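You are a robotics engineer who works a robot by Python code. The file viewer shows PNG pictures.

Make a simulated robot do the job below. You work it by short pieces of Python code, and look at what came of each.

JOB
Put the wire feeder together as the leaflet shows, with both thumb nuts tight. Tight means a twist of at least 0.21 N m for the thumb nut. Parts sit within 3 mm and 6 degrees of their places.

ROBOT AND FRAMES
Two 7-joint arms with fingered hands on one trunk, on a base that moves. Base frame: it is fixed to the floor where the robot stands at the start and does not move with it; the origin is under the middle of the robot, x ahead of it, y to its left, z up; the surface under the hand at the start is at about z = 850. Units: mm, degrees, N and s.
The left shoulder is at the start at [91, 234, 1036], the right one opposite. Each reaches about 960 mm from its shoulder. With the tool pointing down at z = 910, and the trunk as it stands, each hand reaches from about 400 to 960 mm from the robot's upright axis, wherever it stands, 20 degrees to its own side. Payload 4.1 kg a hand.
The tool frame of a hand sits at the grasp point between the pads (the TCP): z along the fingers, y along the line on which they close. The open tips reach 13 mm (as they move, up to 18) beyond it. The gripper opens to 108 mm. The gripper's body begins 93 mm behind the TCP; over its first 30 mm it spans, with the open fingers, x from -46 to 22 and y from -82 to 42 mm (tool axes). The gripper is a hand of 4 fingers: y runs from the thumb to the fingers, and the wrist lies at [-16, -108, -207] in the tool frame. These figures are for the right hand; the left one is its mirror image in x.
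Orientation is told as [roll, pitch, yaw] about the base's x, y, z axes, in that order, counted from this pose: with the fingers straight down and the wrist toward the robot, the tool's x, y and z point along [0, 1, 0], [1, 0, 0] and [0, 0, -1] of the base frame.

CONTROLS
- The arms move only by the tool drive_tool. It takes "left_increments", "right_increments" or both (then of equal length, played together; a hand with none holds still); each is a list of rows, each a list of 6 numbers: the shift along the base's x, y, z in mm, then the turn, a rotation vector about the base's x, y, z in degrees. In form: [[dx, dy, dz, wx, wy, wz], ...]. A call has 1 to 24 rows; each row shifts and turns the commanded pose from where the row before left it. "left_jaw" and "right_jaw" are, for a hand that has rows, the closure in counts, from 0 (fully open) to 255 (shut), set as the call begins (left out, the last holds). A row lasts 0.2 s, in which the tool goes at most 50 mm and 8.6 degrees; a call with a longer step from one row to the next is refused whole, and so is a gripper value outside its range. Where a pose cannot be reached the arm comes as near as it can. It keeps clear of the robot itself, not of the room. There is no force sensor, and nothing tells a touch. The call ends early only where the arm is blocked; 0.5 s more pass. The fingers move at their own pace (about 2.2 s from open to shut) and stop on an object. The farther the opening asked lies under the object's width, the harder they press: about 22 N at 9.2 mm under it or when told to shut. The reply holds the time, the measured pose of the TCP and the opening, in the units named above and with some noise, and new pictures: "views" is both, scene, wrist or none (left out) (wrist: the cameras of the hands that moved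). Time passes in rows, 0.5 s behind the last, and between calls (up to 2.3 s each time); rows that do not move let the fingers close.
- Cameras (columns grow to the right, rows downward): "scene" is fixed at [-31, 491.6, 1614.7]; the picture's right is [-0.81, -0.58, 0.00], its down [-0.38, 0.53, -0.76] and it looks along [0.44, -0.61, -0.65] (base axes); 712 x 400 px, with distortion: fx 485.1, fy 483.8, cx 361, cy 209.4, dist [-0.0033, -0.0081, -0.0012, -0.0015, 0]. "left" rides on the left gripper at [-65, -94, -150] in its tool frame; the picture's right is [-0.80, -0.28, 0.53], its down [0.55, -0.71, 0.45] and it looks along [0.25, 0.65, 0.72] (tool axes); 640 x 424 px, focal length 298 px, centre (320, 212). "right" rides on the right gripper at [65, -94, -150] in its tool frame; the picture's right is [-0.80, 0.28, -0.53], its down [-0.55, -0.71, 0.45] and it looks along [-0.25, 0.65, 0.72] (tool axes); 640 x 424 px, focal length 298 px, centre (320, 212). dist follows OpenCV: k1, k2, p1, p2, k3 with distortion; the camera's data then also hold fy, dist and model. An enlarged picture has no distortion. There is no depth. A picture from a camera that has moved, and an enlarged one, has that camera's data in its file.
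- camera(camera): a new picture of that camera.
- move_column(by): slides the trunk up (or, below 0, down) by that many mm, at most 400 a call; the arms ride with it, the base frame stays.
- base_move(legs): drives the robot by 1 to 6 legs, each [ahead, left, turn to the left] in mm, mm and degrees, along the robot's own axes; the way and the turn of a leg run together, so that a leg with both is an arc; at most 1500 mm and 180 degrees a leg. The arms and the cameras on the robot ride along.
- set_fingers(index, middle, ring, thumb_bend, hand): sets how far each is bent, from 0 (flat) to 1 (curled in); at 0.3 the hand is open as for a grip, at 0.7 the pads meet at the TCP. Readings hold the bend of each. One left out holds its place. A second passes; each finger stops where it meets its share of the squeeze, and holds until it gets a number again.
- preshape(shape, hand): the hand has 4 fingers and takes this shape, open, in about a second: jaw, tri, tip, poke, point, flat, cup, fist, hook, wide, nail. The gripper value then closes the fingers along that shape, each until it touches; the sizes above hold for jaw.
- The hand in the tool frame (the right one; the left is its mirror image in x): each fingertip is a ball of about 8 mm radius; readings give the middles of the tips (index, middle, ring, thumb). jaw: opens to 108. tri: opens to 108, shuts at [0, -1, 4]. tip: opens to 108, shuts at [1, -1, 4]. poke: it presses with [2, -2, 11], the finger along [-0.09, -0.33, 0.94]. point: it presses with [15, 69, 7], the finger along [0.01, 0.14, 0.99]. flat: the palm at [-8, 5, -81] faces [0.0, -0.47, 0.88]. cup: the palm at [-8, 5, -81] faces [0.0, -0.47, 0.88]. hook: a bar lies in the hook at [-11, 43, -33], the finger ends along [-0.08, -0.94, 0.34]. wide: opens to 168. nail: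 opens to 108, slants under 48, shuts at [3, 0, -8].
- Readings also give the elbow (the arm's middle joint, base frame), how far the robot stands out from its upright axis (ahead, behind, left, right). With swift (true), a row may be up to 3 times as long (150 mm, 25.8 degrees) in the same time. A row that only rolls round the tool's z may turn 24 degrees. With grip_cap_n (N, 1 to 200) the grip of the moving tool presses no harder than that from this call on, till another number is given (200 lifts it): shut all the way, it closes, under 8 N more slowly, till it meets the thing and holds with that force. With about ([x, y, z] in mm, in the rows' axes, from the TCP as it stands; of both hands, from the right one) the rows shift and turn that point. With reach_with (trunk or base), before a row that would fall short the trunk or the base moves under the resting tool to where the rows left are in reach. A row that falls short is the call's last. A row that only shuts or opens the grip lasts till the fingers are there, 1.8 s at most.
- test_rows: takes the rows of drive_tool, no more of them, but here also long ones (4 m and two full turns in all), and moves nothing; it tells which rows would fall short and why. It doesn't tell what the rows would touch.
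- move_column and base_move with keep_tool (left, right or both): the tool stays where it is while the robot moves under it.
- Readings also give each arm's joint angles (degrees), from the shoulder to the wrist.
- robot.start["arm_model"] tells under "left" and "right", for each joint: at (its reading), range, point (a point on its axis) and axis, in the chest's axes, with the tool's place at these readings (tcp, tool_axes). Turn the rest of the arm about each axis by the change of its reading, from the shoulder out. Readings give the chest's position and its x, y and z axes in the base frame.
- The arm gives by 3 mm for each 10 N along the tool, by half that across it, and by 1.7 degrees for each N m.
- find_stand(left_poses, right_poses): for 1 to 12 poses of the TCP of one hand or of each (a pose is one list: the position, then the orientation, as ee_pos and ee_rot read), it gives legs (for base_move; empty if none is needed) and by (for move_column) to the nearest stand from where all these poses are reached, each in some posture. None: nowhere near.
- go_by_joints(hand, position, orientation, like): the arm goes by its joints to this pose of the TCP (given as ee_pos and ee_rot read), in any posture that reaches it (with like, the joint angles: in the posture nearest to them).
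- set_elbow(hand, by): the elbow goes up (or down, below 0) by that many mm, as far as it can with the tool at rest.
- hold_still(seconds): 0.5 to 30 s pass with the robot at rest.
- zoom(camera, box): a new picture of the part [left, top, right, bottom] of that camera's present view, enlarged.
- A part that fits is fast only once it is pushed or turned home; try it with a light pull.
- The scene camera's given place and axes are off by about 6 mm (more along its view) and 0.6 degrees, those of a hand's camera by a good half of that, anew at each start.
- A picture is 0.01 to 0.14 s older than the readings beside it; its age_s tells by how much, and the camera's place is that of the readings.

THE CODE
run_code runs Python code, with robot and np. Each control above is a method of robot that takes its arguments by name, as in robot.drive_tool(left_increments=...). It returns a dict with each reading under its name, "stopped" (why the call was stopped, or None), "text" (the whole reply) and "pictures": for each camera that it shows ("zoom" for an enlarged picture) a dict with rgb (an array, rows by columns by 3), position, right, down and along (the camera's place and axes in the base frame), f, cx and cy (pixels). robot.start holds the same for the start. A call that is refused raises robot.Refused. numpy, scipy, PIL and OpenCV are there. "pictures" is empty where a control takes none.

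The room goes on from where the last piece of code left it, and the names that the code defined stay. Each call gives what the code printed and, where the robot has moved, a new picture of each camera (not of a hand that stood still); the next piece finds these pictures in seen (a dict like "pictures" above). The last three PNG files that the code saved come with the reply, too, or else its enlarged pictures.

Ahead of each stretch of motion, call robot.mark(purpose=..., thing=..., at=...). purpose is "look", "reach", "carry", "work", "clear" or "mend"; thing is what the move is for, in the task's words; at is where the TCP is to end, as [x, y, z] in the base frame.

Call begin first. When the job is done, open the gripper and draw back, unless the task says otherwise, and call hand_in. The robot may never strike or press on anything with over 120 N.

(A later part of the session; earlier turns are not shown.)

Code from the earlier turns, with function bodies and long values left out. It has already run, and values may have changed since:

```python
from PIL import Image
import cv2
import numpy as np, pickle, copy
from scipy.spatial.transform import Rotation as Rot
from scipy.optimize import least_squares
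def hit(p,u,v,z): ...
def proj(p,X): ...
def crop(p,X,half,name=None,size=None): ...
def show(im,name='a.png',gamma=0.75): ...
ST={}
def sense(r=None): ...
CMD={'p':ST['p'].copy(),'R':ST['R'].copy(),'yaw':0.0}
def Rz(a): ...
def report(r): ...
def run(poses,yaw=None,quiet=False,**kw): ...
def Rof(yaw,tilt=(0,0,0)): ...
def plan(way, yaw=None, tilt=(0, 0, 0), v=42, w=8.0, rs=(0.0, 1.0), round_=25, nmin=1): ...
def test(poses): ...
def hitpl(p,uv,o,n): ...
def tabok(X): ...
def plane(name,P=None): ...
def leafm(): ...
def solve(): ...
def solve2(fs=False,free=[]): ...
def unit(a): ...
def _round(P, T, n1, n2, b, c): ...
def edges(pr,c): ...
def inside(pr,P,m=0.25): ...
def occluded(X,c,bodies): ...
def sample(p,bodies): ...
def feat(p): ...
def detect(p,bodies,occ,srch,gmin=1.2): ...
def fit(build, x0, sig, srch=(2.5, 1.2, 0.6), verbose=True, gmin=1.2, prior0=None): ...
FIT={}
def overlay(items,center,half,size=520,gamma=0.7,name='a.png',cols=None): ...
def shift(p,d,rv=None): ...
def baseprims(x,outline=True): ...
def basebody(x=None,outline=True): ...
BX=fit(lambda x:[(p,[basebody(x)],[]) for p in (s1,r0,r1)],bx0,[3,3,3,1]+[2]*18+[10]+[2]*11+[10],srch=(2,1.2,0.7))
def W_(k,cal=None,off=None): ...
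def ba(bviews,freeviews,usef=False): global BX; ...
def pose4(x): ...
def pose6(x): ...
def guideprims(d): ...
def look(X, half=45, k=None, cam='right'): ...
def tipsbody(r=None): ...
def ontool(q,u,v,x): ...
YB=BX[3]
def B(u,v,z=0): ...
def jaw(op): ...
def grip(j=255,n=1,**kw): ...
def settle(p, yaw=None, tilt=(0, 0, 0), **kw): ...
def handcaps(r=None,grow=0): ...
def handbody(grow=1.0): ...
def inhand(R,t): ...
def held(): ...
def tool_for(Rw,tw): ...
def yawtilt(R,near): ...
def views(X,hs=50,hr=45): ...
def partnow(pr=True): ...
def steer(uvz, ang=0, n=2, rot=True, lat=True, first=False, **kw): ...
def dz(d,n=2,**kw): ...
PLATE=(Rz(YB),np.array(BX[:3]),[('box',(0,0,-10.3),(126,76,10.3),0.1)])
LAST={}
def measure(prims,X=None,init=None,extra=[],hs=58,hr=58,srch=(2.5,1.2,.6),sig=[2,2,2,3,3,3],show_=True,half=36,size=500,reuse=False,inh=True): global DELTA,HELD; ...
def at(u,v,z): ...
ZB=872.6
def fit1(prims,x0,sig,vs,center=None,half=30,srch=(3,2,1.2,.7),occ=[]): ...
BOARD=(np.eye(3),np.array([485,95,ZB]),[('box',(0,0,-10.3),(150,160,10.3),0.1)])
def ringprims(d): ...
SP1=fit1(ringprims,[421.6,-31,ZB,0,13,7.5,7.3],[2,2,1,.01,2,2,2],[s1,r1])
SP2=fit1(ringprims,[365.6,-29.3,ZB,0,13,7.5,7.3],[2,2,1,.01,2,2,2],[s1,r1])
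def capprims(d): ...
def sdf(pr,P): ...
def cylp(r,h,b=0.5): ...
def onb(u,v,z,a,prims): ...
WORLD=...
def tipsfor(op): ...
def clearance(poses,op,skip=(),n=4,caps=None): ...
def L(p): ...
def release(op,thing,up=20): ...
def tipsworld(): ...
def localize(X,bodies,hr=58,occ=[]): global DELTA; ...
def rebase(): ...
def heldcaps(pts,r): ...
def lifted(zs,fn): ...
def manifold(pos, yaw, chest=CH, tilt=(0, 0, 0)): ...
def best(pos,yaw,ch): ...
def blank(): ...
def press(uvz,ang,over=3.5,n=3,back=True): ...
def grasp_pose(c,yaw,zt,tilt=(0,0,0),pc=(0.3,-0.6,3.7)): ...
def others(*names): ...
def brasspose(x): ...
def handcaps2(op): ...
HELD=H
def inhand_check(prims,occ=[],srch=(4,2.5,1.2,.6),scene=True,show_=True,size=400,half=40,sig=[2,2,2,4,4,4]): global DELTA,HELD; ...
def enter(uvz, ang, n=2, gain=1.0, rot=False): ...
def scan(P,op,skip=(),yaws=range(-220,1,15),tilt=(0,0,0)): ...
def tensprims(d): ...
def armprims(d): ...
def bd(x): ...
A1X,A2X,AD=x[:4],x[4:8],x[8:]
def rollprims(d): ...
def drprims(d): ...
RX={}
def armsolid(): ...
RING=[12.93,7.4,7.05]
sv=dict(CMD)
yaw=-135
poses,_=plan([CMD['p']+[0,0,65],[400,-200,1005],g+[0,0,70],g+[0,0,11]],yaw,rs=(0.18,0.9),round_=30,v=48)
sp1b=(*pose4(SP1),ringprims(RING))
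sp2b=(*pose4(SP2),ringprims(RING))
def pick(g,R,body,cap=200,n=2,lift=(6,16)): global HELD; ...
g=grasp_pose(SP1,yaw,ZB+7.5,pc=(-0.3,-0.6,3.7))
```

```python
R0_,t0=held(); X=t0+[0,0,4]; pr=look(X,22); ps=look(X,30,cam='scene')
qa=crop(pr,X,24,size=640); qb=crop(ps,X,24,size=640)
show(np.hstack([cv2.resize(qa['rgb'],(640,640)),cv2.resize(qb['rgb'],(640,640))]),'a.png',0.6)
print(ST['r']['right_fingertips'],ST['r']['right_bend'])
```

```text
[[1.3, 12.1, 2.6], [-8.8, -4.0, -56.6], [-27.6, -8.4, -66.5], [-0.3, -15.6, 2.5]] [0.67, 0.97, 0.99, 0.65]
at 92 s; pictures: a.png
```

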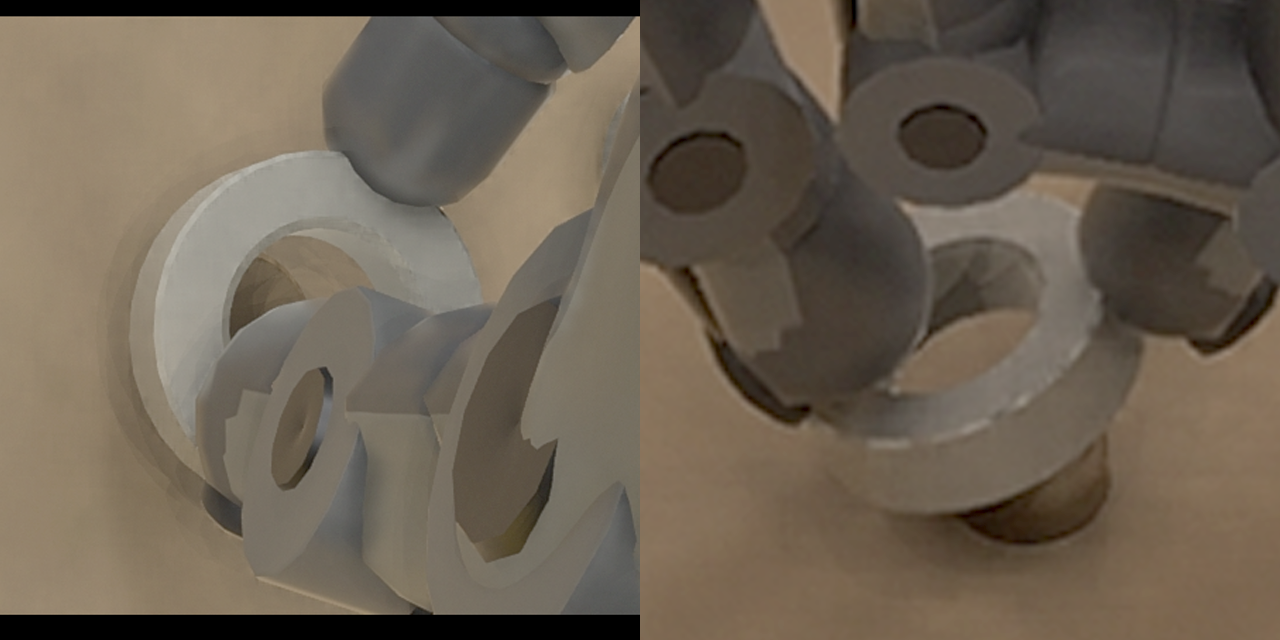

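```python
# hand-picked edge points of the top face: outer rim and hole rim
pts=[(qa,[(345,153),(300,152),(240,172),(190,220),(160,285),(155,350),(170,410),(445,212),(475,265)],12.7),(qa,[(330,218),(280,228),(238,270),(222,330),(390,245),(415,280)],7.4),
     (qb,[(900-640,445),(960-640,440),(1020-640,413),(1070-640,365),(1098-640,305),(1075-640,208),(1030-640,195)],12.7),(qb,[(990-640,240),(1035-640,258),(1040-640,305),(1000-640,365),(930-640,395)],7.4)]
def ringres(x):
    Rr=Rot.from_rotvec([x[3],x[4],0],degrees=True).as_matrix(); out=[]
    for q,uv,r_ in pts: out+=list(np.linalg.norm(hitpl(q,uv,x[:3],Rr[:,2])-x[:3],axis=1)-r_)
    return np.array(out)
s=least_squares(ringres,[*(t0+[0,0,7]),-20,20]); print(s.x,np.abs(s.fun).mean()); Rr=Rot.from_rotvec([s.x[3],s.x[4],0],degrees=True).as_matrix()
print('normal',Rr[:,2],'bottom centre',s.x[:3]-7.5*Rr[:,2]-SP1[:3],'tips',tipsworld()-SP1[:3])
print(hit(qb,1030-640,543,ZB)-SP1[:3],hit(qb,1110-640,490,ZB)-SP1[:3]); blank()
```

```text
[425.15 -28.2  891.   -13.05  18.87] 0.23665635007771227
normal [0.32 0.22 0.92] bottom centre [ 1.06  1.3  11.56] tips [[-7.17 -9.64 24.41]
 [11.22 11.13 24.6 ]]
[-3.88  4.74  0.07] [-5.43 -3.06  0.07]
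at 92 s; pictures: none, as the robot has not moved
```

```python
robot.mark(purpose='mend',thing='spacer',at=L(CMD['p']-[0,0,6]))
r=run([(CMD['p']+[-0.3,-0.5,-6.0],CMD['R'])],quiet=True)
poses=[(CMD['p'].copy(),CMD['R']),(CMD['p']+[0,0,18],CMD['R'])]; r=run(poses,right_jaw=jaw(36))
r=robot.preshape(shape='nail',hand='right'); sense(r); report(r); print(r['right_fingertips'])
pr=look(SP1[:3],40); ps=look(SP1[:3]+[0,0,20],60,cam='scene')
overlay([(pr,[sp1b],[]),(ps,[sp1b],[])],SP1[:3]+[0,0,10],45,size=450)
```

```text
t 94.9 stop None | tcp [422.44 -30.81 914.59] rpy [  -0.22    0.22 -134.79] | cmd-diff [1.27 1.49 2.79] [0.31 0.   0.21] | open 39.4 tips [0.9, 26.1, 3.9] [-2.2, -26.8, 2.7] q [ 115.   48. -125.   95.  -56.   92.    1.]
t 95.8 stop None | tcp [423.35 -30.91 911.62] rpy [  -0.24    0.15 -134.89] | cmd-diff [ 2.18  1.39 -0.18] [0.27 0.06 0.11] | open 100.1 tips [1.1, 61.2, 2.6] [-6.7, -61.7, 2.9] q [ 115.   48. -125.   95.  -56.   92.    1.]
[[1.1, 61.2, 2.6], [-10.3, -3.9, -50.7], [-26.9, -7.8, -59.2], [-6.7, -61.7, 2.9]]
at 96 s; pictures: scene, right, a.png
```

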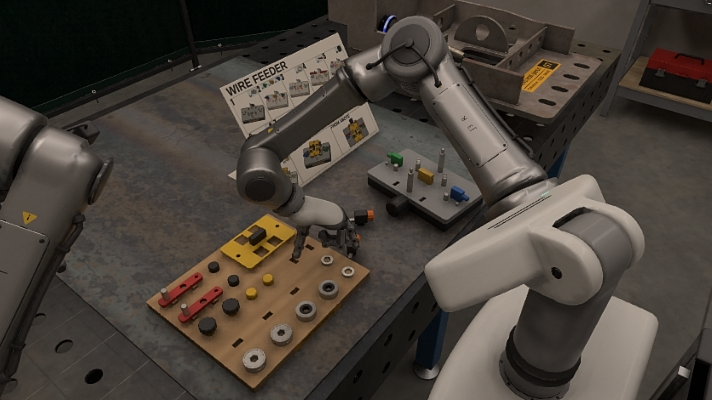

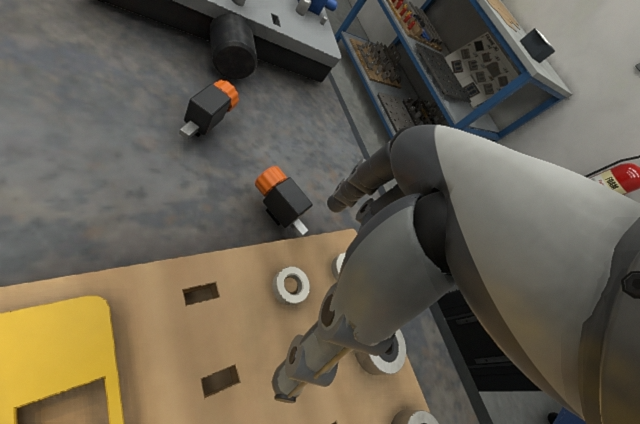

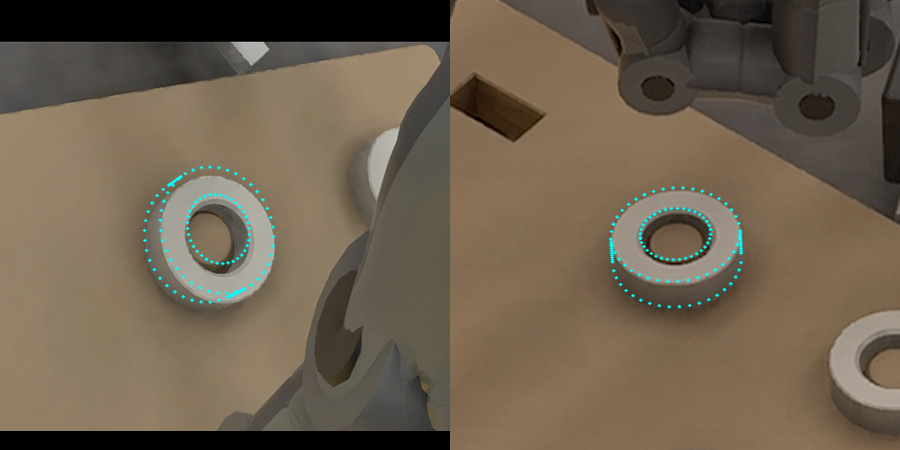

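```python
x=fit(lambda x:[(ps,[(*pose4(x),ringprims(RING))],[BOARD,handbody()])],SP1[:4],[2,2,.05,.01],srch=(2,1,.6)); SP1[:4]=x; sp1b=(*pose4(SP1),ringprims(RING))
d=localize(SP1[:3]+[0,0,8],[sp1b,WORLD['T2'],WORLD['T1']],hr=90); rebase()
g=grasp_pose(SP1,yaw,ZB+8,pc=(0,-0.5,3.7))
robot.mark(purpose='reach',thing='spacer',at=L(g))
r=run([(g*[1,1,0]+[0,0,z],Rof(yaw)) for z in (CMD['p'][2]-3,CMD['p'][2]-6,CMD['p'][2]-9,ZB+25,ZB+23,ZB+22,ZB+22)],right_jaw=jaw(35))
d=localize(SP1[:3]+[0,0,8],[sp1b,WORLD['T2'],WORLD['T1']],hr=90); rebase()
X=ST['p']; pr=look(X,32); ps=look(X,45,cam='scene'); qa=crop(pr,X,42,size=640); qb=crop(ps,X,42,size=640)
show(np.hstack([cv2.resize(qa['rgb'],(640,640)),cv2.resize(qb['rgb'],(640,640))]),'a.png',0.6)
```

```text
x [420.83 -30.42 872.53  -0.  ] 
 sd [0.09 0.09 0.05 0.01] 
 res [(114, 0.16)]
delta [-0.92 -0.89  0.89  0.09  0.01  0.16] true-cmd [1.26 0.5  0.72] n 308 tips [[380.01 -75.92 909.75]
 [461.22  16.66 909.81]]
t 100.1 stop None | tcp [420.1  -30.31 893.93] rpy [  -0.28    0.17 -134.93] | cmd-diff [-0.38  0.46 -0.67] [0.32 0.07 0.07] | open 39.4 tips [1.1, 26.2, -7.2] [-0.7, -30.7, -8.4] q [ 113.   48. -125.   95.  -57.   90.    2.]
delta [-0.54 -0.72  0.29  0.07 -0.04  0.16] true-cmd [-0.92 -0.27 -0.37] n 294 tips [[401.84 -50.4  901.34]
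 [440.76  -8.85 902.72]]
at 100 s; pictures: scene, right, a.png
```

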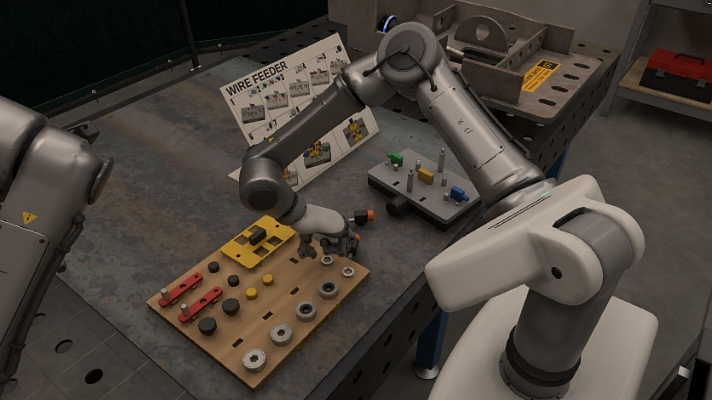

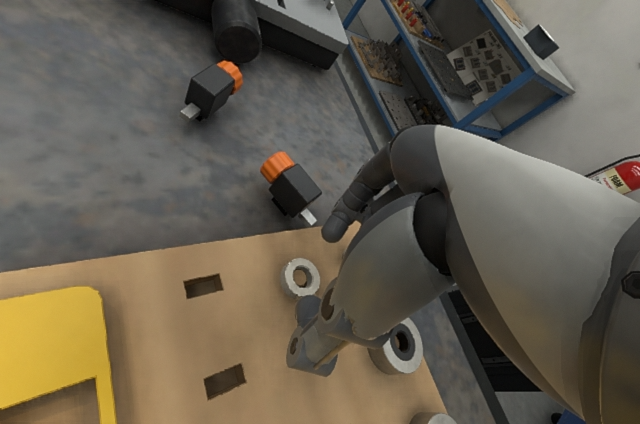

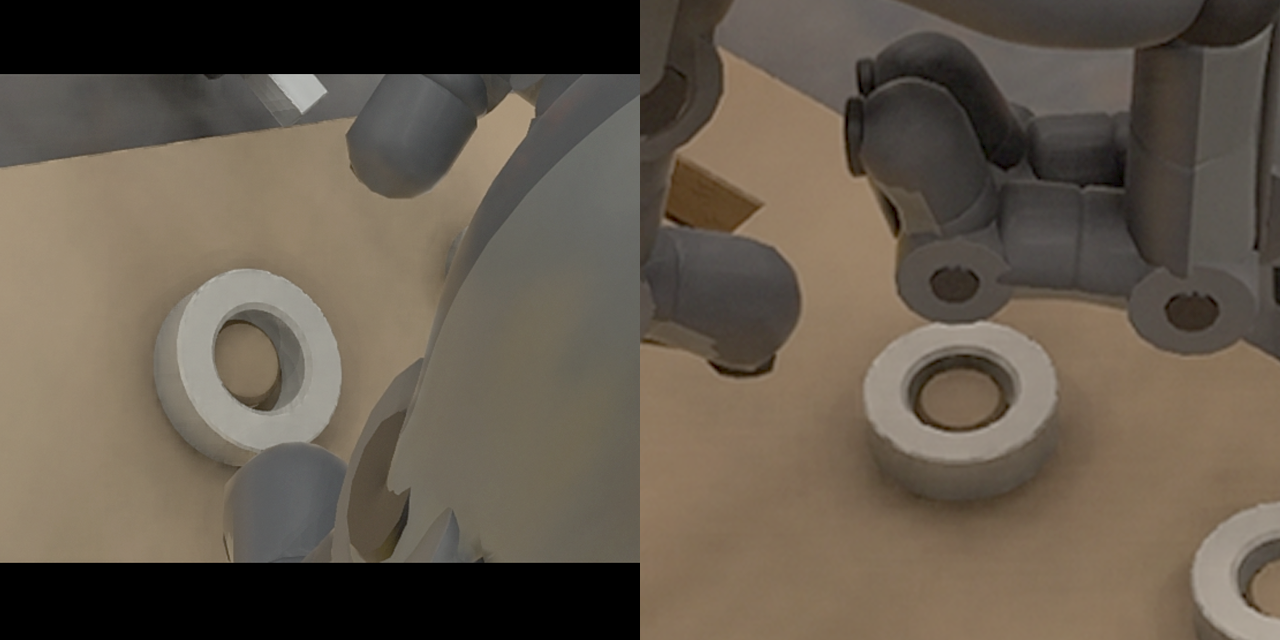

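```python
X=ST['p']+[0,0,22]; ps=look(X,80,cam='scene'); pr=look(X,62); qa=crop(pr,X,62,size=640); qb=crop(ps,X,75,size=640)
ims=[]
for q in (qa,qb):
    im=(255*(cv2.resize(q['rgb'],(640,640))/255.)**0.6).astype(np.uint8)
    for t in ST['r']['right_fingertips']:
        u,v=proj(q,ST['p']+ST['R']@np.array(t)+(DELTA if q is qb else 0))[0]; cv2.circle(im,(int(u),int(v)),3,(0,255,255),-1)
    ims.append(im)
Image.fromarray(np.hstack(ims)).save('a.png'); print(ST['r']['right_fingertips'])
```

```text
[[1.1, 26.2, -7.2], [-10.3, -3.9, -50.7], [-26.9, -7.8, -59.2], [-0.7, -30.7, -8.4]]
at 100 s; pictures: a.png
```

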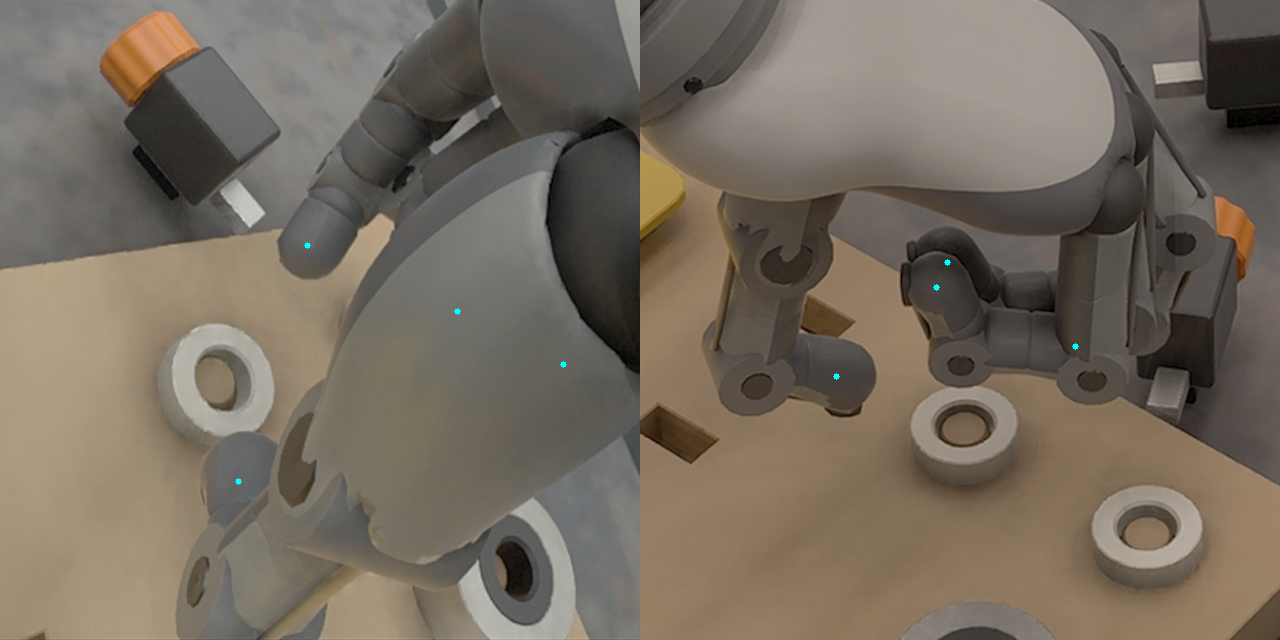

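```python
def ontool(q,u,v,x,dl=0):
    o=ST['p']+dl; X=hitpl(q,[u,v],o+ST['R'][:,0]*x,ST['R'][:,0])[0]; return ST['R'].T@(X-o)
for n,u,v,xx in [('thIP',757,387,-10),('thMCP',787,265,-12),('ringDIP',960,366,-35),('ringPIP',1091,380,-36),('ixPIP',1181,243,-8),('nail',845,416,-6)]: print(n,ontool(qb,u-640,v,xx,DELTA))
for n,u,v,xx in [('thIP',199,580,9),('thMCP',297,460,10),('ixDIP',322,175,8),('ixPIP',405,52,9)]: print(n,ontool(qa,u,v,xx))
SHAPE='nail'
_hc=handcaps
def handcaps(r=None,grow=0):
    c=_hc(r,grow); t=np.array((r or ST['r'])['right_fingertips']); I,M,Rg,T=t
    if T[2]<-3:
        a=(I[1]-26)/16; ID=I+[0,16,-5]; IP=I+[0,29-5*a,-29]; TI=T+[0,-20,-6]; TM=T+[0,-11+6*a,-39]
        for k,(p_,q_,rr) in enumerate([(I,ID,7.8),(ID,IP,9),(IP,(6,38,-75),10),(T,TI,9),(TI,TM,10.5),(TM,(0,-40,-95),16)]): c[k]=('caps',np.array(p_,float),np.array(q_,float),rr+grow)
    return c
_tf=tipsfor
def tipsfor(op):
    if SHAPE!='nail': return _tf(op)
    y=op/2+8.7; return {'right_fingertips':[[1.1,y-2,-7.2],[-10,-4,-52],[-27,-7.8,-60],[0,-y-2,-8.4]]}
def scan(P,op,skip=(),yaws=range(-220,1,15),tilt=(0,0,0)):
    pc=np.array([0,-0.6,3.7]) if SHAPE!='nail' else np.array([0.3,-2,-7.8])
    for y in yaws:
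        R=Rof(YB+y,tilt); g=np.array(P)-R@pc; print(y,clearance([(g+[0,0,z],R) for z in (0,8,16,30,50)],0,caps=handcaps2(op),skip=list(skip)+['plate'],n=1)[0][:3],end='; ')
    print()
for zz in (8,12):
    scan(B(42,-20,10.5+zz),32,yaws=range(-130,1,10)); scan(B(-42,-20,10.5+zz),32,yaws=range(-130,1,10))
```

```text
thIP [-10.   -49.57 -17.41]
thMCP [-12.   -40.13 -57.2 ]
ringDIP [-35.    -4.2  -41.91]
ringPIP [-36.    25.24 -33.46]
ixPIP [ -8.    50.41 -46.  ]
nail [ -6.   -29.76  -0.21]
thIP [  9.   -55.34 -28.28]
thMCP [ 10.   -41.79 -49.01]
ixDIP [  8.    36.68 -17.69]
ixPIP [  9.    59.13 -41.21]
-130 ('base11', -8.1, 'ix prox'); -120 ('base11', 1.4, 'ix prox'); -110 ('base11', 3.3, 'ring prox'); -100 ('base11', -0.5, 'ring prox'); -90 ('base11', -0.3, 'ring prox'); -80 ('base11', 3.9, 'ring mid'); -70 ('brass', 2.6, 'th tip'); -60 ('brass', -3.2, 'th tip'); -50 ('brass', -9.2, 'th tip'); -40 ('brass', -13.6, 'th tip'); -30 ('brass', -13.8, 'th tip'); -20 ('brass', -12.4, 'th mid'); -10 ('brass', -4.8, 'th mid'); 0 ('brass', 3.0, 'th mid'); 
-130 ('brass', -8.6, 'th tip'); -120 ('brass', -2.6, 'th tip'); -110 ('brass', 3.2, 'th tip'); -100 ('base14', 5.7, 'mid mid'); -90 ('base14', 5.7, 'mid mid'); -80 ('base14', 5.7, 'mid mid'); -70 ('base14', 5.7, 'mid mid'); -60 ('base11', -1.0, 'ix prox'); -50 ('base11', -9.7, 'ix prox'); -40 ('base11', -13.3, 'ix prox'); -30 ('blue', -10.2, 'th mid'); -20 ('blue', -12.4, 'th mid'); -10 ('blue', -4.9, 'th mid'); 0 ('base11', -1.0, 'ring prox'); 
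-130 ('base11', -8.1, 'ix prox'); -120 ('base11', 1.4, 'ix prox'); -110 ('base11', 3.6, 'ring prox'); -100 ('base11', -0.4, 'ring prox'); -90 ('base11', -0.2, 'ring prox'); -80 ('base11', 3.9, 'ring mid'); -70 ('brass', 2.6, 'th tip'); -60 ('brass', -3.2, 'th tip'); -50 ('brass', -9.2, 'th tip'); -40 ('brass', -11.0, 'th tip'); -30 ('brass', -11.3, 'th tip'); -20 ('brass', -9.3, 'th mid'); -10 ('brass', -4.5, 'th mid'); 0 ('brass', 3.1, 'th mid'); 
-130 ('brass', -8.6, 'th tip'); -120 ('brass', -2.6, 'th tip'); -110 ('brass', 3.2, 'th tip'); -100 ('brass', 8.7, 'th tip'); -90 ('base13', 8.9, 'th tip'); -80 ('base13', 8.9, 'th tip'); -70 ('base11', 8.2, 'ix prox'); -60 ('base11', -0.8, 'ix prox'); -50 ('base11', -9.7, 'ix prox'); -40 ('base11', -13.3, 'ix prox'); -30 ('blue', -9.0, 'th mid'); -20 ('blue', -9.3, 'th mid'); -10 ('blue', -4.6, 'th mid'); 0 ('base11', -0.9, 'ring prox');
at 100 s; pictures: none, as the robot has not moved
```

```python
R=Rof(yaw); g=np.array([*SP1[:2],ZB+1.0])-R@np.array([0.6,-1.8,0])
robot.mark(purpose='reach',thing='spacer',at=L(g))
c=CMD['p'].copy(); r=run([(g*[1,1,0]+[0,0,z],R) for z in (c[2]-9,g[2]+3,g[2])],yaw)
d=localize(SP1[:3]+[0,0,8],[sp1b,WORLD['T2'],WORLD['T1']],hr=80)
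r=grip(grip_cap_n=5)
X=SP1[:3]+[0,0,8]; pr=look(X,25); ps=look(X,35,cam='scene')
overlay([(pr,[sp1b],[handbody()]),(ps,[sp1b],[handbody()])],X,32,size=450)
```

```text
t 101.1 stop None | tcp [419.07 -31.25 874.5 ] rpy [  -0.28    0.13 -134.79] | cmd-diff [-0.07  0.01  0.9 ] [0.29 0.11 0.21] | open 37.4 tips [1.3, 25.1, -8.5] [-0.3, -27.0, -9.6] q [ 111.   47. -125.   95.  -58.   88.    3.]
delta [-0.6  -0.16 -0.41  0.1  -0.05  0.08] true-cmd [-0.67 -0.15  0.5 ] n 260 tips [[401.72 -50.18 882.53]
 [437.29 -12.09 883.76]]
t 102.6 stop None | tcp [419.14 -31.03 874.95] rpy [  -0.26    0.15 -134.8 ] | cmd-diff [0.   0.24 1.35] [0.3  0.08 0.2 ] | open 21.2 tips [2.1, 18.1, -8.2] [0.5, -18.7, -8.7] q [ 111.   47. -125.   95.  -58.   88.    3.]
at 103 s; pictures: scene, right, a.png
```

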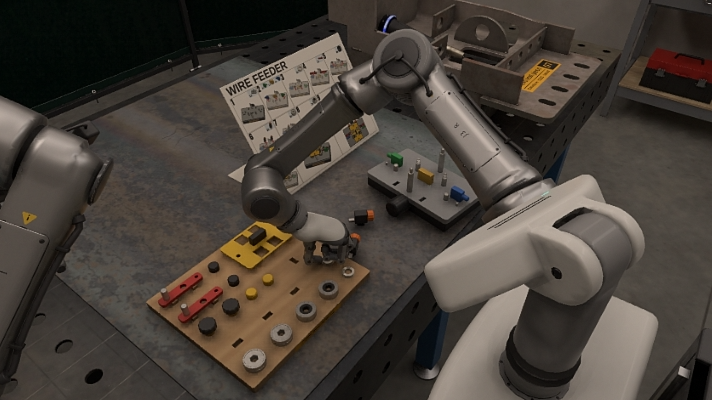

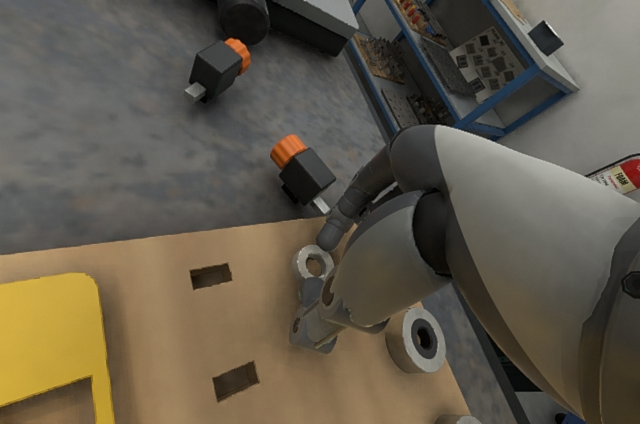

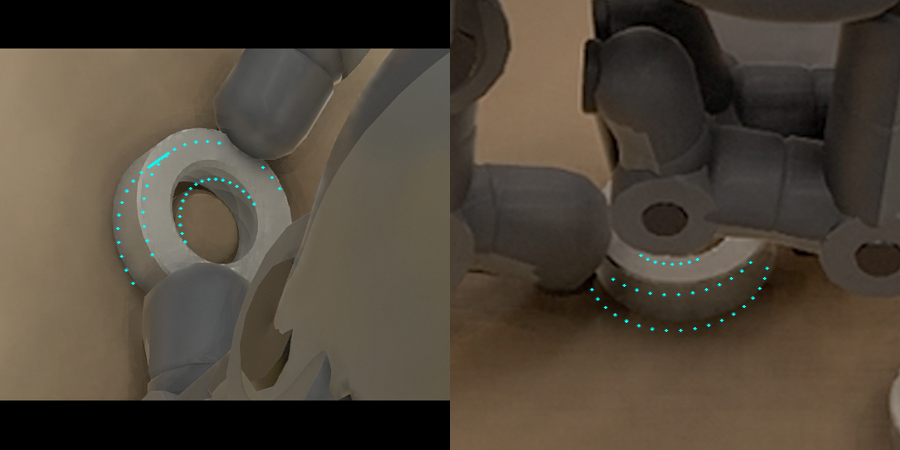

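```python
HELD=(R.T@sp1b[0],R.T@(sp1b[1]+[0,0,1]-(ST['p']+DELTA)))
robot.mark(purpose='carry',thing='spacer',at=L(B(42,-20,20)))
r=run([(g+[0,0,z],R) for z in (8,16,24)])
inhand_check(ringprims(RING),sig=[2,2,2,6,6,.01],half=30)
```

```text
t 103.6 stop None | tcp [420.05 -31.02 899.37] rpy [  -0.29    0.16 -134.93] | cmd-diff [0.92 0.24 1.77] [0.31 0.09 0.07] | open 19.6 tips [2.1, 17.3, -7.1] [0.8, -19.1, -8.4] q [ 113.   48. -125.   95.  -57.   91.    2.]
in hand change [ 0.09 -2.76 -1.93 -5.19  6.82  0.   -0.21 -0.2   0.  ] n [61, 35] inhand [ 3.1  -0.28  2.92]
at 104 s; pictures: scene, right, a.png
```

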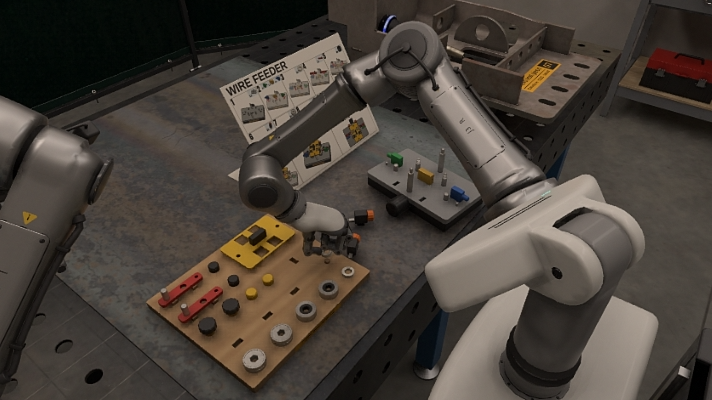

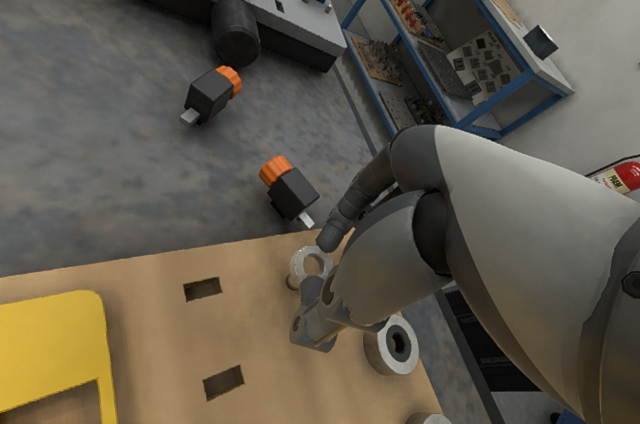

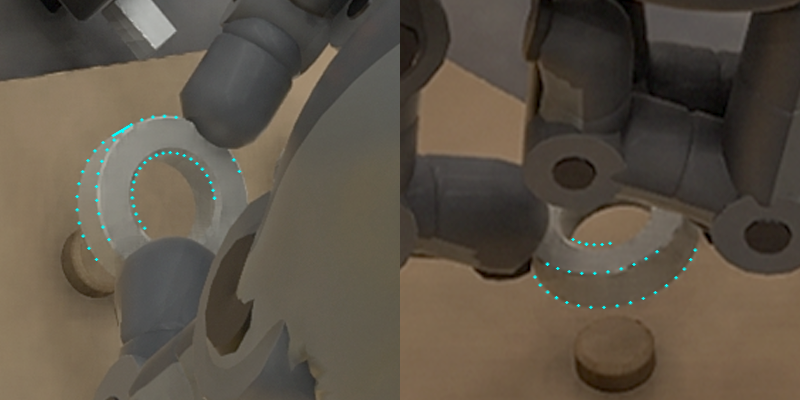

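```python
RING=[12.95,7.6,7.25]
def ringprims(d): return [('cyl',(0,0,d[1]/2),2,d[0],d[1]/2,0.33),('circ',(0,0,d[1]),d[2])]
def score(items):
    s=0
    for p,b,o in items:
        d=detect(p,b[:1],list(b[1:])+list(o),0.5)
        if d is None: continue
        e=((proj(p,sample(p,b[:1])[0][d['idx']])-d['uv'])*d['n']).sum(1)/d['sc']; s+=(d['w']*np.exp(-(e/0.25)**2)).sum()
    return s
def inhand_multi(prims,starts,hc=4,size=400,half=26,reuse=False):
    global HELD,DELTA
    R0_,t0=held(); X=t0+R0_@[0,0,hc]
    if not reuse: LAST['ih']=(look(X,30),look(X,35,cam='scene'))
    pr,ps=LAST['ih']; Hb=[handbody(0.5)]; Rb=np.eye(3); res=[]
    def part(x): Rr=Rot.from_rotvec(ST['R']@np.r_[x[3],x[4],0],degrees=True).as_matrix(); return (Rr,X+x[:3]-Rr@[0,0,hc],prims)
    def build(x): return [(pr,[part(x)],Hb),(shift(ps,-x[5:8]),[part(x)],Hb)]
    for s in starts:
        x=fit(build,np.r_[0,0,0,s,0,0,0],[2,2,2,10,10,.8,.8,.8],srch=(2,1.2,.7),verbose=False); res.append((score(build(x)),x))
    res.sort(key=lambda a:-a[0]); 
    for s,x in res[:3]: print(round(s,1),x)
    x=res[0][1]; HELD=inhand(*part(x)[:2]); DELTA=x[5:8]; print('inhand',HELD[1],'axis in tool',HELD[0][:,2]); overlay(build(x),X,half,size=size)
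inhand_multi(ringprims(RING),[(a,b) for a in (-25,-15,-5,15) for b in (-8,8)])
```

```text
70.8 [ -0.36  -0.1   -0.55 -10.38  -1.2    0.15  -0.42   0.36]
70.1 [ -0.36  -0.11  -0.55 -10.48  -1.22   0.16  -0.39   0.35]
69.9 [ -0.32  -0.09  -0.51 -10.27  -0.95   0.14  -0.39   0.35]
inhand [2.93 0.19 3.45] axis in tool [ 0.02 -0.18 -0.98]
at 104 s; pictures: a.png
```

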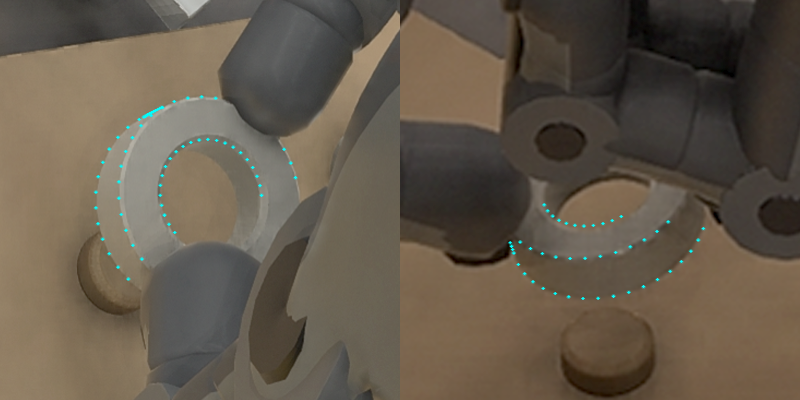

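```python
def level_pose(P,yaw):
    # tool pose with about this yaw that stands the held round part upright with its origin at P
    R=Rof(yaw); a=R@HELD[0][:,2]; v=np.cross(a,[0,0,1.]); R=Rot.from_rotvec(v/max(np.linalg.norm(v),1e-9)*np.arcsin(np.linalg.norm(v))).as_matrix()@R
    return np.array(P)-R@HELD[1],R
def scanheld(P,op,yaws,skip=(),zs=(0,8,16,30,50)):
    for y in yaws:
        p_,R_=level_pose(P,YB+y); print(y,clearance([(p_+[0,0,z],R_) for z in zs],0,caps=handcaps2(op),skip=list(skip)+['plate'],n=1)[0][:3],end='; ')
    print()
scanheld(B(42,-20,9),29,range(-125,-60,5)); scanheld(B(-42,-20,9),29,range(-115,-60,10))
```

```text
-125 ('base11', -6.2, 'ix prox'); -120 ('base12', -3.3, 'mid prox'); -115 ('base11', -2.3, 'mid prox'); -110 ('base12', -3.4, 'ring prox'); -105 ('base12', -7.4, 'ring prox'); -100 ('base11', -8.9, 'ring prox'); -95 ('base11', -8.4, 'ring prox'); -90 ('base11', -5.5, 'ring prox'); -85 ('base11', -2.1, 'ring mid'); -80 ('base11', 0.6, 'ring mid'); -75 ('brass', 2.7, 'th tip'); -70 ('brass', 0.1, 'th tip'); -65 ('brass', -2.5, 'th tip'); 
-115 ('brass', 3.6, 'th tip'); -105 ('base13', 7.4, 'th tip'); -95 ('base13', 7.4, 'th tip'); -85 ('base13', 7.4, 'th tip'); -75 ('base13', 7.4, 'th tip'); -65 ('base11', 5.9, 'ix prox');
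at 104 s; pictures: none, as the robot has not moved
```

```python
rebase(); del WORLD['sp1']
p,R=level_pose(B(-42,-20,38.5),YB-90); yaw,tl=yawtilt(R,-100)
poses,_=plan([CMD['p']+[0,-10,50],[350,-230,985],p+[0,0,40],p],yaw,tl,rs=(0.05,0.8),round_=35,v=36)
print(test(poses+[(p-[0,0,30],R)]),clearance(poses,0,caps=handcaps2(24)))
robot.mark(purpose='carry',thing='spacer',at=L(p))
r=run(poses,yaw)
def measure_round(prims,X,hc=4,extra=[],init=None,hs=58,hr=62,srch=(2.5,1.2,.6),size=400,half=30,tsig=4,show_=True):
    # like measure, for a part whose turn about its own axis does not matter
    global HELD,DELTA
    LAST['v']=views(X,hs,hr); ps,pr=LAST['v']; H=[handbody(0.5),PLATE]; fixed=[basebody()]+extra
    R0_,t0=held() if init is None else (Rz(YB+(init[3] if len(init)>3 else 0)),B(*init[:3]))
    d0=fit(lambda x:[(shift(pr,x[:3],x[3:]),fixed,H+[(R0_,t0,prims)])],np.zeros(6),[1.5]*3+[.15]*3,srch=(3,1.5,.8),verbose=False)
    if init is None: t0=t0+d0[:3]
    cc=t0+R0_@[0,0,hc]
    def part(x): Rr=Rot.from_rotvec([x[3],x[4],0],degrees=True).as_matrix()@R0_@Rz(x[5]); return (Rr,cc+x[:3]-Rr@[0,0,hc],prims)
    def build(x): return [(shift(ps,x[12:15]),[part(x)]+fixed,H),(shift(pr,x[6:9],x[9:12]),[part(x)]+fixed,H)]
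    x=fit(build,np.r_[np.zeros(6),d0,0,0,0],[2,2,2,tsig,tsig,5 if any(q[0]=='poly' for q in prims) else .01]+[1.5]*3+[.15]*3+[.15]*3,srch=srch,verbose=False,prior0=np.zeros(15))
    Rw,tw,_=part(x); DELTA=x[6:9].copy(); HELD=inhand(Rw,tw-DELTA)
    u=Rz(-YB)@(tw-BX[:3]); ax=Rz(-YB)@Rw[:,2]; e=np.degrees(np.arcsin(ax[:2])); sp=np.degrees(np.arctan2(*(Rz(-YB)@Rw[:,0])[[1,0]]))
    print('MEAS uvz',u,'lean u,v',e,'spin %.1f'%sp,'sd',FIT['sd'][:6],'| true-cmd',ST['p']+DELTA-CMD['p'],'inhand',HELD[1],'n',[0 if d is None else int((d['bi']==0).sum()) for d in FIT['D']])
    if show_: overlay(build(x),X,half,size=size)
    return u,e,sp
u,e,sp=measure_round(ringprims(RING),B(-42,-20,36),extra=others('brass','blue'))
```

```text
every row is in reach
right fingertips at the last pose, as now bent (base frame): [[327.0, -392.0, 915.0], [316.0, -380.0, 971.0], [299.0, -375.0, 979.0], [332.0, -358.0, 923.0]] [('base14', 12.2, 'ix tip', 13), ('base13', 18.4, 'ix tip', 13), ('brass', 27.9, 'th tip', 13), ('base11', 28.3, 'ix mid', 13)]
t 107.5 stop None | tcp [ 327.55 -376.07  941.01] rpy [   0.73   10.47 -100.48] | cmd-diff [-1.52 -0.44 -0.98] [-0.03  0.19  0.23] | open 19.6 tips [1.7, 16.5, -8.1] [0.8, -19.1, -8.4] q [ 122.  111. -125.  109. -101.   94.  -64.]
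MEAS uvz [-42.28 -20.24  38.53] lean u,v [0.53 0.6 ] spin 45.2 sd [0.08 0.12 0.15 0.77 0.72 0.01] | true-cmd [-0.37 -0.55 -0.84] inhand [ 2.93 -0.33  2.64] n [54, 69]
at 108 s; pictures: scene, right, a.png
```

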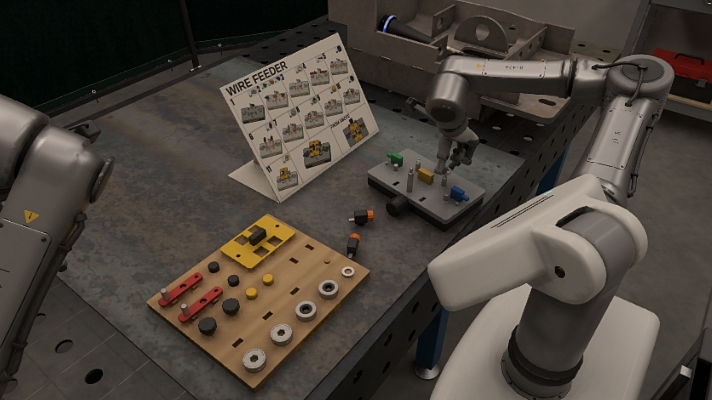

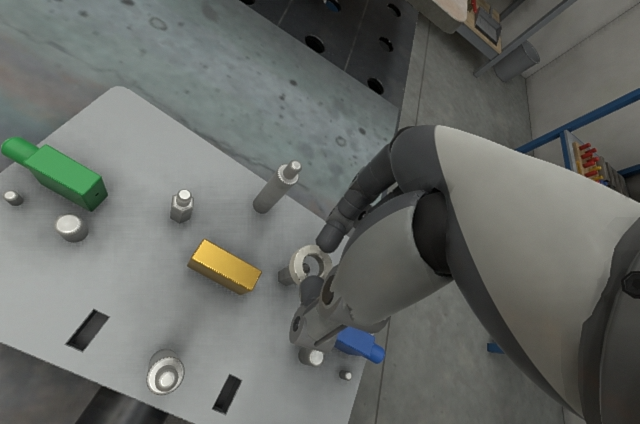

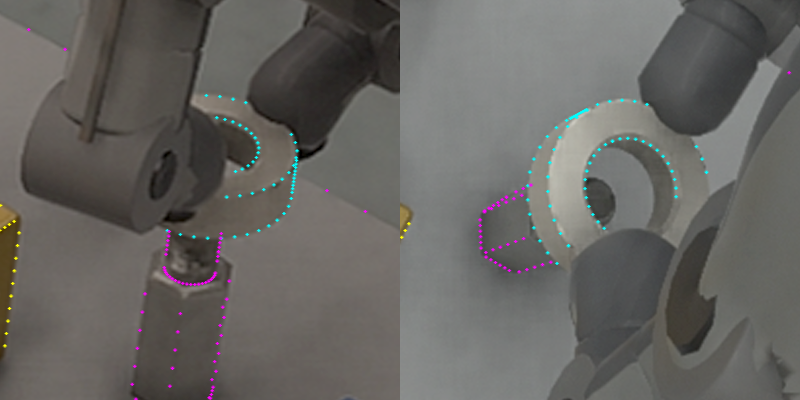

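```python
def slide(uvz,zs,gain=1.0):
    R,t=held(); t=t+DELTA; dp=B(*uvz)-t; c=CMD['p']; z0=t[2]-BX[2]
    return run([(c+[dp[0]*gain,dp[1]*gain,z-z0],CMD['R']) for z in zs],quiet=True)
robot.mark(purpose='carry',thing='spacer',at=L(ST['p']-[0,0,35]))
slide((-42,-20,0),[31,25,22,19])
u,e,sp=measure_round(ringprims(RING),B(-42,-20,24),extra=others('brass','blue'))
for z in (1,3,6): print(z,clearance([(ST['p']+DELTA-[0,0,u[2]-z],ST['R'])],0,caps=handcaps2(29),n=3))
```

```text
MEAS uvz [-41.83 -19.64  17.63] lean u,v [-1.8   0.68] spin 45.2 sd [0.09 0.12 0.21 1.2  0.84 0.01] | true-cmd [-0.53 -0.03 -1.97] inhand [ 3.35 -0.16  2.88] n [49, 57]
1 [('plate', -0.8, 'ix tip', 0), ('base14', 3.6, 'mid mid', 0), ('base13', 7.4, 'th tip', 0)]
3 [('plate', 1.2, 'ix tip', 0), ('base14', 4.6, 'mid mid', 0), ('base13', 7.4, 'th tip', 0)]
6 [('plate', 4.2, 'ix tip', 0), ('base14', 6.5, 'mid mid', 0), ('base13', 7.4, 'th tip', 0)]
at 109 s; pictures: scene, right, a.png
```

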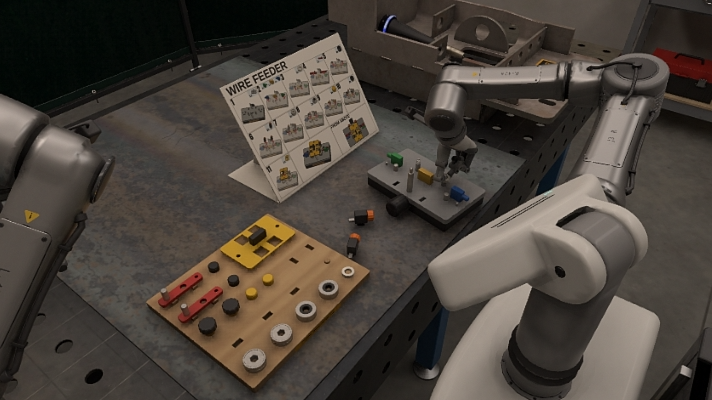

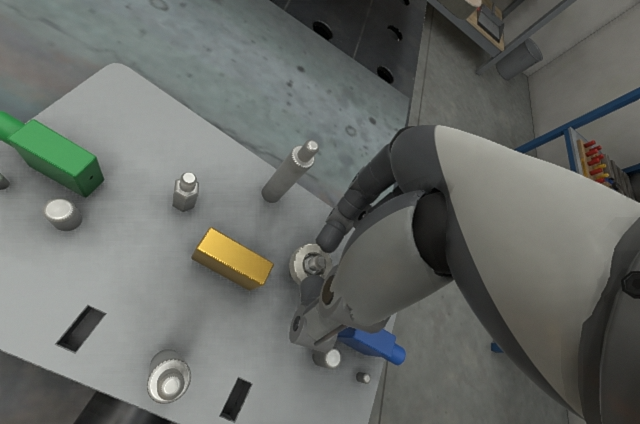

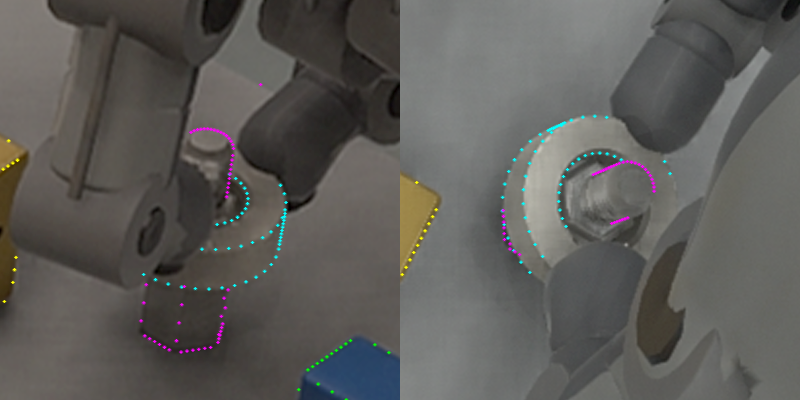

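```python
slide((-42,-20,0),[10,4.5],gain=0); rebase()
release(30,'spacer',35)
WORLD['spL']=onb(-42,-20,0,0,cylp(13,8))
u,e,sp=measure_round(ringprims(RING),B(-42,-20,8),init=(-42,-20,0),extra=others('brass','blue'),srch=(1.5,1,.6),size=300); rebase()
yaw=-140; R=Rof(yaw); g=np.array([*SP2[:2],ZB+1.0])-R@np.array([1.0,-1.2,0])
poses,_=plan([CMD['p']+[0,0,35],[350,-200,975],g+[0,0,65],g+[0,0,13]],yaw,rs=(0.2,0.85),round_=30,v=48)
print(test(poses+[(g,R)]),clearance(poses+[(g,R)],0,caps=handcaps2(36),skip=['board']))
```

```text
t 111.7 stop None | tcp [ 328.02 -373.29  942.54] rpy [   0.81   10.46 -100.5 ] | cmd-diff [ 1.59  0.5  -0.52] [-0.05  0.12  0.2 ] | open 32.1 tips [1.0, 22.9, -6.6] [-0.4, -25.9, -9.2] q [ 120.  111. -123.  110. -101.   94.  -63.]
MEAS uvz [-42.07 -19.99   0.28] lean u,v [-0.    0.98] spin 0.0 sd [0.07 0.09 0.13 0.6  0.59 0.01] | true-cmd [ 1.37  0.17 -0.57] inhand [ 3.95  8.93 41.22] n [98, 98]
every row is in reach
right fingertips at the last pose, as now bent (base frame): [[348.0, -46.0, 881.0], [362.0, -20.0, 925.0], [354.0, -4.0, 934.0], [384.0, -14.0, 883.0]] [('sp2', 5.1, 'ix tip', 10), ('pr1', 15.8, 'th mid', 10), ('base14', 28.3, 'ix tip', 0), ('base11', 31.3, 'ix mid', 0)]
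at 112 s; pictures: scene, right, a.png
```

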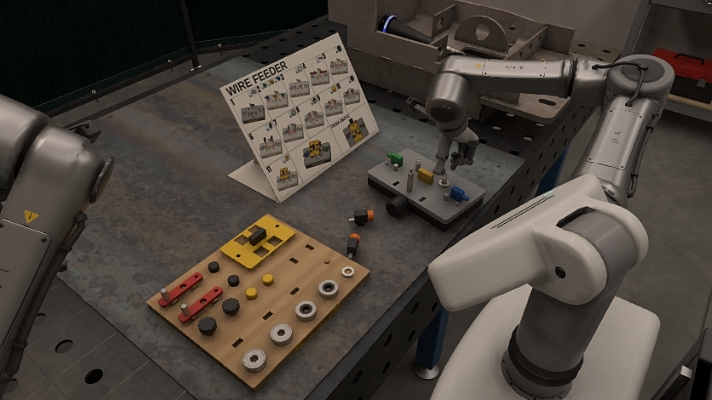

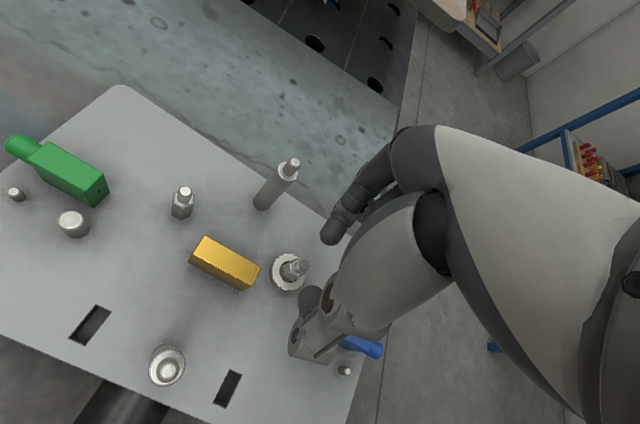

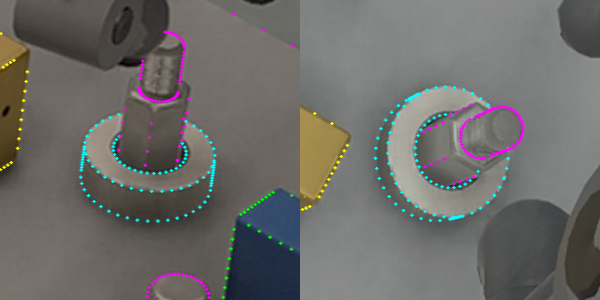

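```python
tl=(0,-2.5,0); R=Rof(yaw,tl); g=np.array([*SP2[:2],ZB+1.3])-R@np.array([1.0,-1.2,0])
poses,_=plan([CMD['p']+[0,0,35],[350,-200,975],g+[0,0,65],g+[0,0,13]],yaw,tl,rs=(0.2,0.85),round_=30,v=48)
robot.mark(purpose='reach',thing='spacer',at=L(g))
r=run(poses,yaw,right_jaw=jaw(35))
sp2b=(*pose4(SP2),ringprims(RING))
d=localize(SP2[:3]+[0,0,8],[sp2b,WORLD['T2'],(*pose4(RX['pr1']),rollprims(RX['pr1'][4:]))],hr=85); rebase()
pick(g,R,sp2b,cap=5,lift=(8,16,24))
inhand_multi(ringprims(RING),[(a,b) for a in (-15,-5,5) for b in (-6,6)])
```

```text
t 114.7 stop None | tcp [367.02 -32.28 886.56] rpy [  -0.2    -2.55 -139.7 ] | cmd-diff [ 2.88 -2.71 -0.4 ] [0.12 0.17 0.29] | open 36.6 tips [1.0, 25.8, -7.2] [-1.4, -26.2, -9.1] q [ 105.   52. -114.  103.  -60.   95.   16.]
delta [-0.64 -0.18 -0.45 -0.02  0.1   0.12] true-cmd [ 2.24 -2.89 -0.85] n 334 tips [[347.63 -49.71 894.44]
 [385.76 -14.23 894.03]]
t 117.1 stop None | tcp [361.3  -27.42 876.26] rpy [  -0.22   -2.6  -139.69] | cmd-diff [-2.84  2.15  2.31] [0.11 0.22 0.3 ] | open 20.4 tips [1.8, 16.5, -8.1] [-0.2, -19.2, -9.8] q [ 104.   52. -114.  103.  -60.   94.   17.]
t 118.1 stop None | tcp [361.74 -26.81 900.14] rpy [  -0.05   -2.46 -139.67] | cmd-diff [-2.4   2.77  2.18] [0.06 0.   0.33] | open 14.8 tips [1.9, 15.0, -7.0] [1.0, -17.0, -7.5] q [ 106.   53. -113.  104.  -59.   96.   17.]
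29.7 [-0.43 -1.86 -1.16  2.08  1.62 -0.16  0.01 -0.09]
29.3 [-0.97  0.94 -0.19  2.86 -1.72 -0.48 -0.99  0.42]
28.4 [-1.02  0.91 -0.21  2.83 -2.4  -0.44 -0.89  0.37]
inhand [2.26 0.08 2.43] axis in tool [-0.03  0.08 -1.  ]
at 118 s; pictures: scene, right, a.png
```

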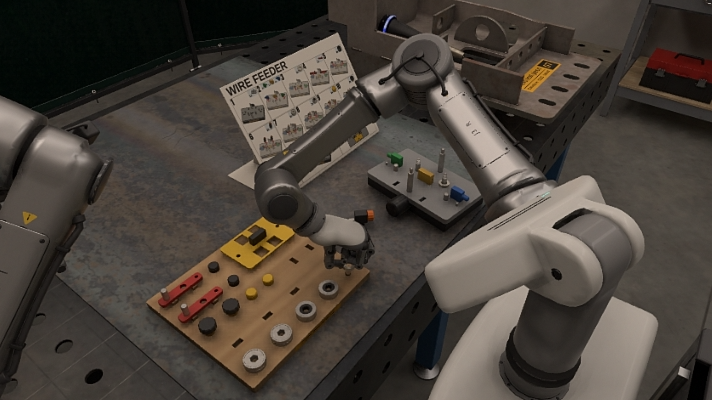

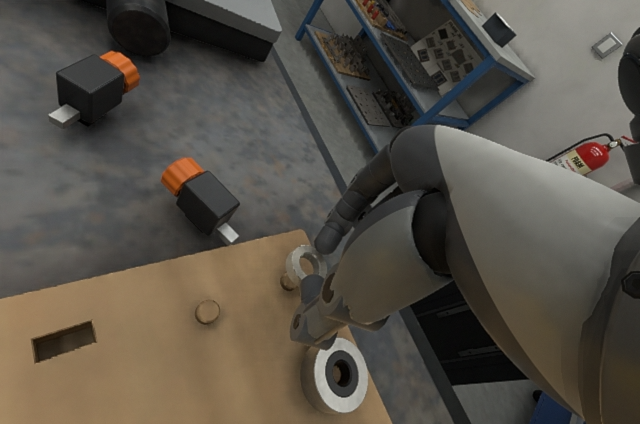

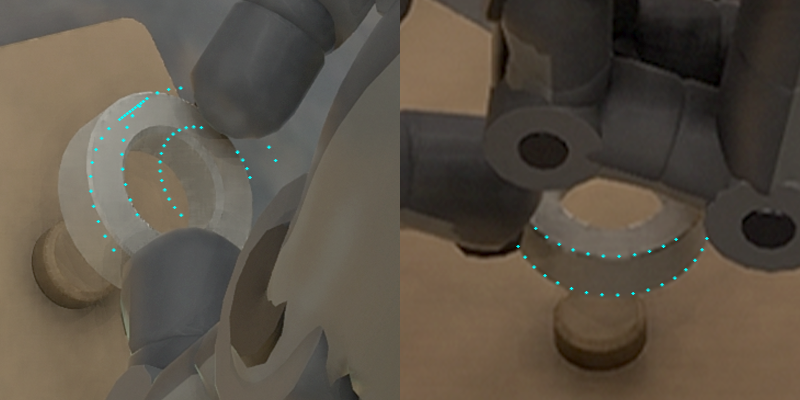

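```python
pr,ps=LAST['ih']; X=held()[1]+held()[0]@[0,0,4]
HELD=(np.diag([1.,-1,-1]),np.array([6.5,-0.5,2.5]))
inhand_multi(ringprims(RING),[(a,b) for a in (-15,-3) for b in (-20,-8,8,20)],reuse=True,size=500)
```

```text
47.8 [-1.21  0.85 -3.57  0.79  1.19 -0.44 -0.52  0.14]
41.4 [ 0.63  1.55 -0.45 -0.38 -0.4   0.35  0.26  0.  ]
40.5 [-1.05  0.93 -2.79 -1.73  0.33 -0.53 -0.34 -0.05]
inhand [ 5.16 -0.51  6.08] axis in tool [-0.02  0.06 -1.  ]
at 118 s; pictures: a.png
```

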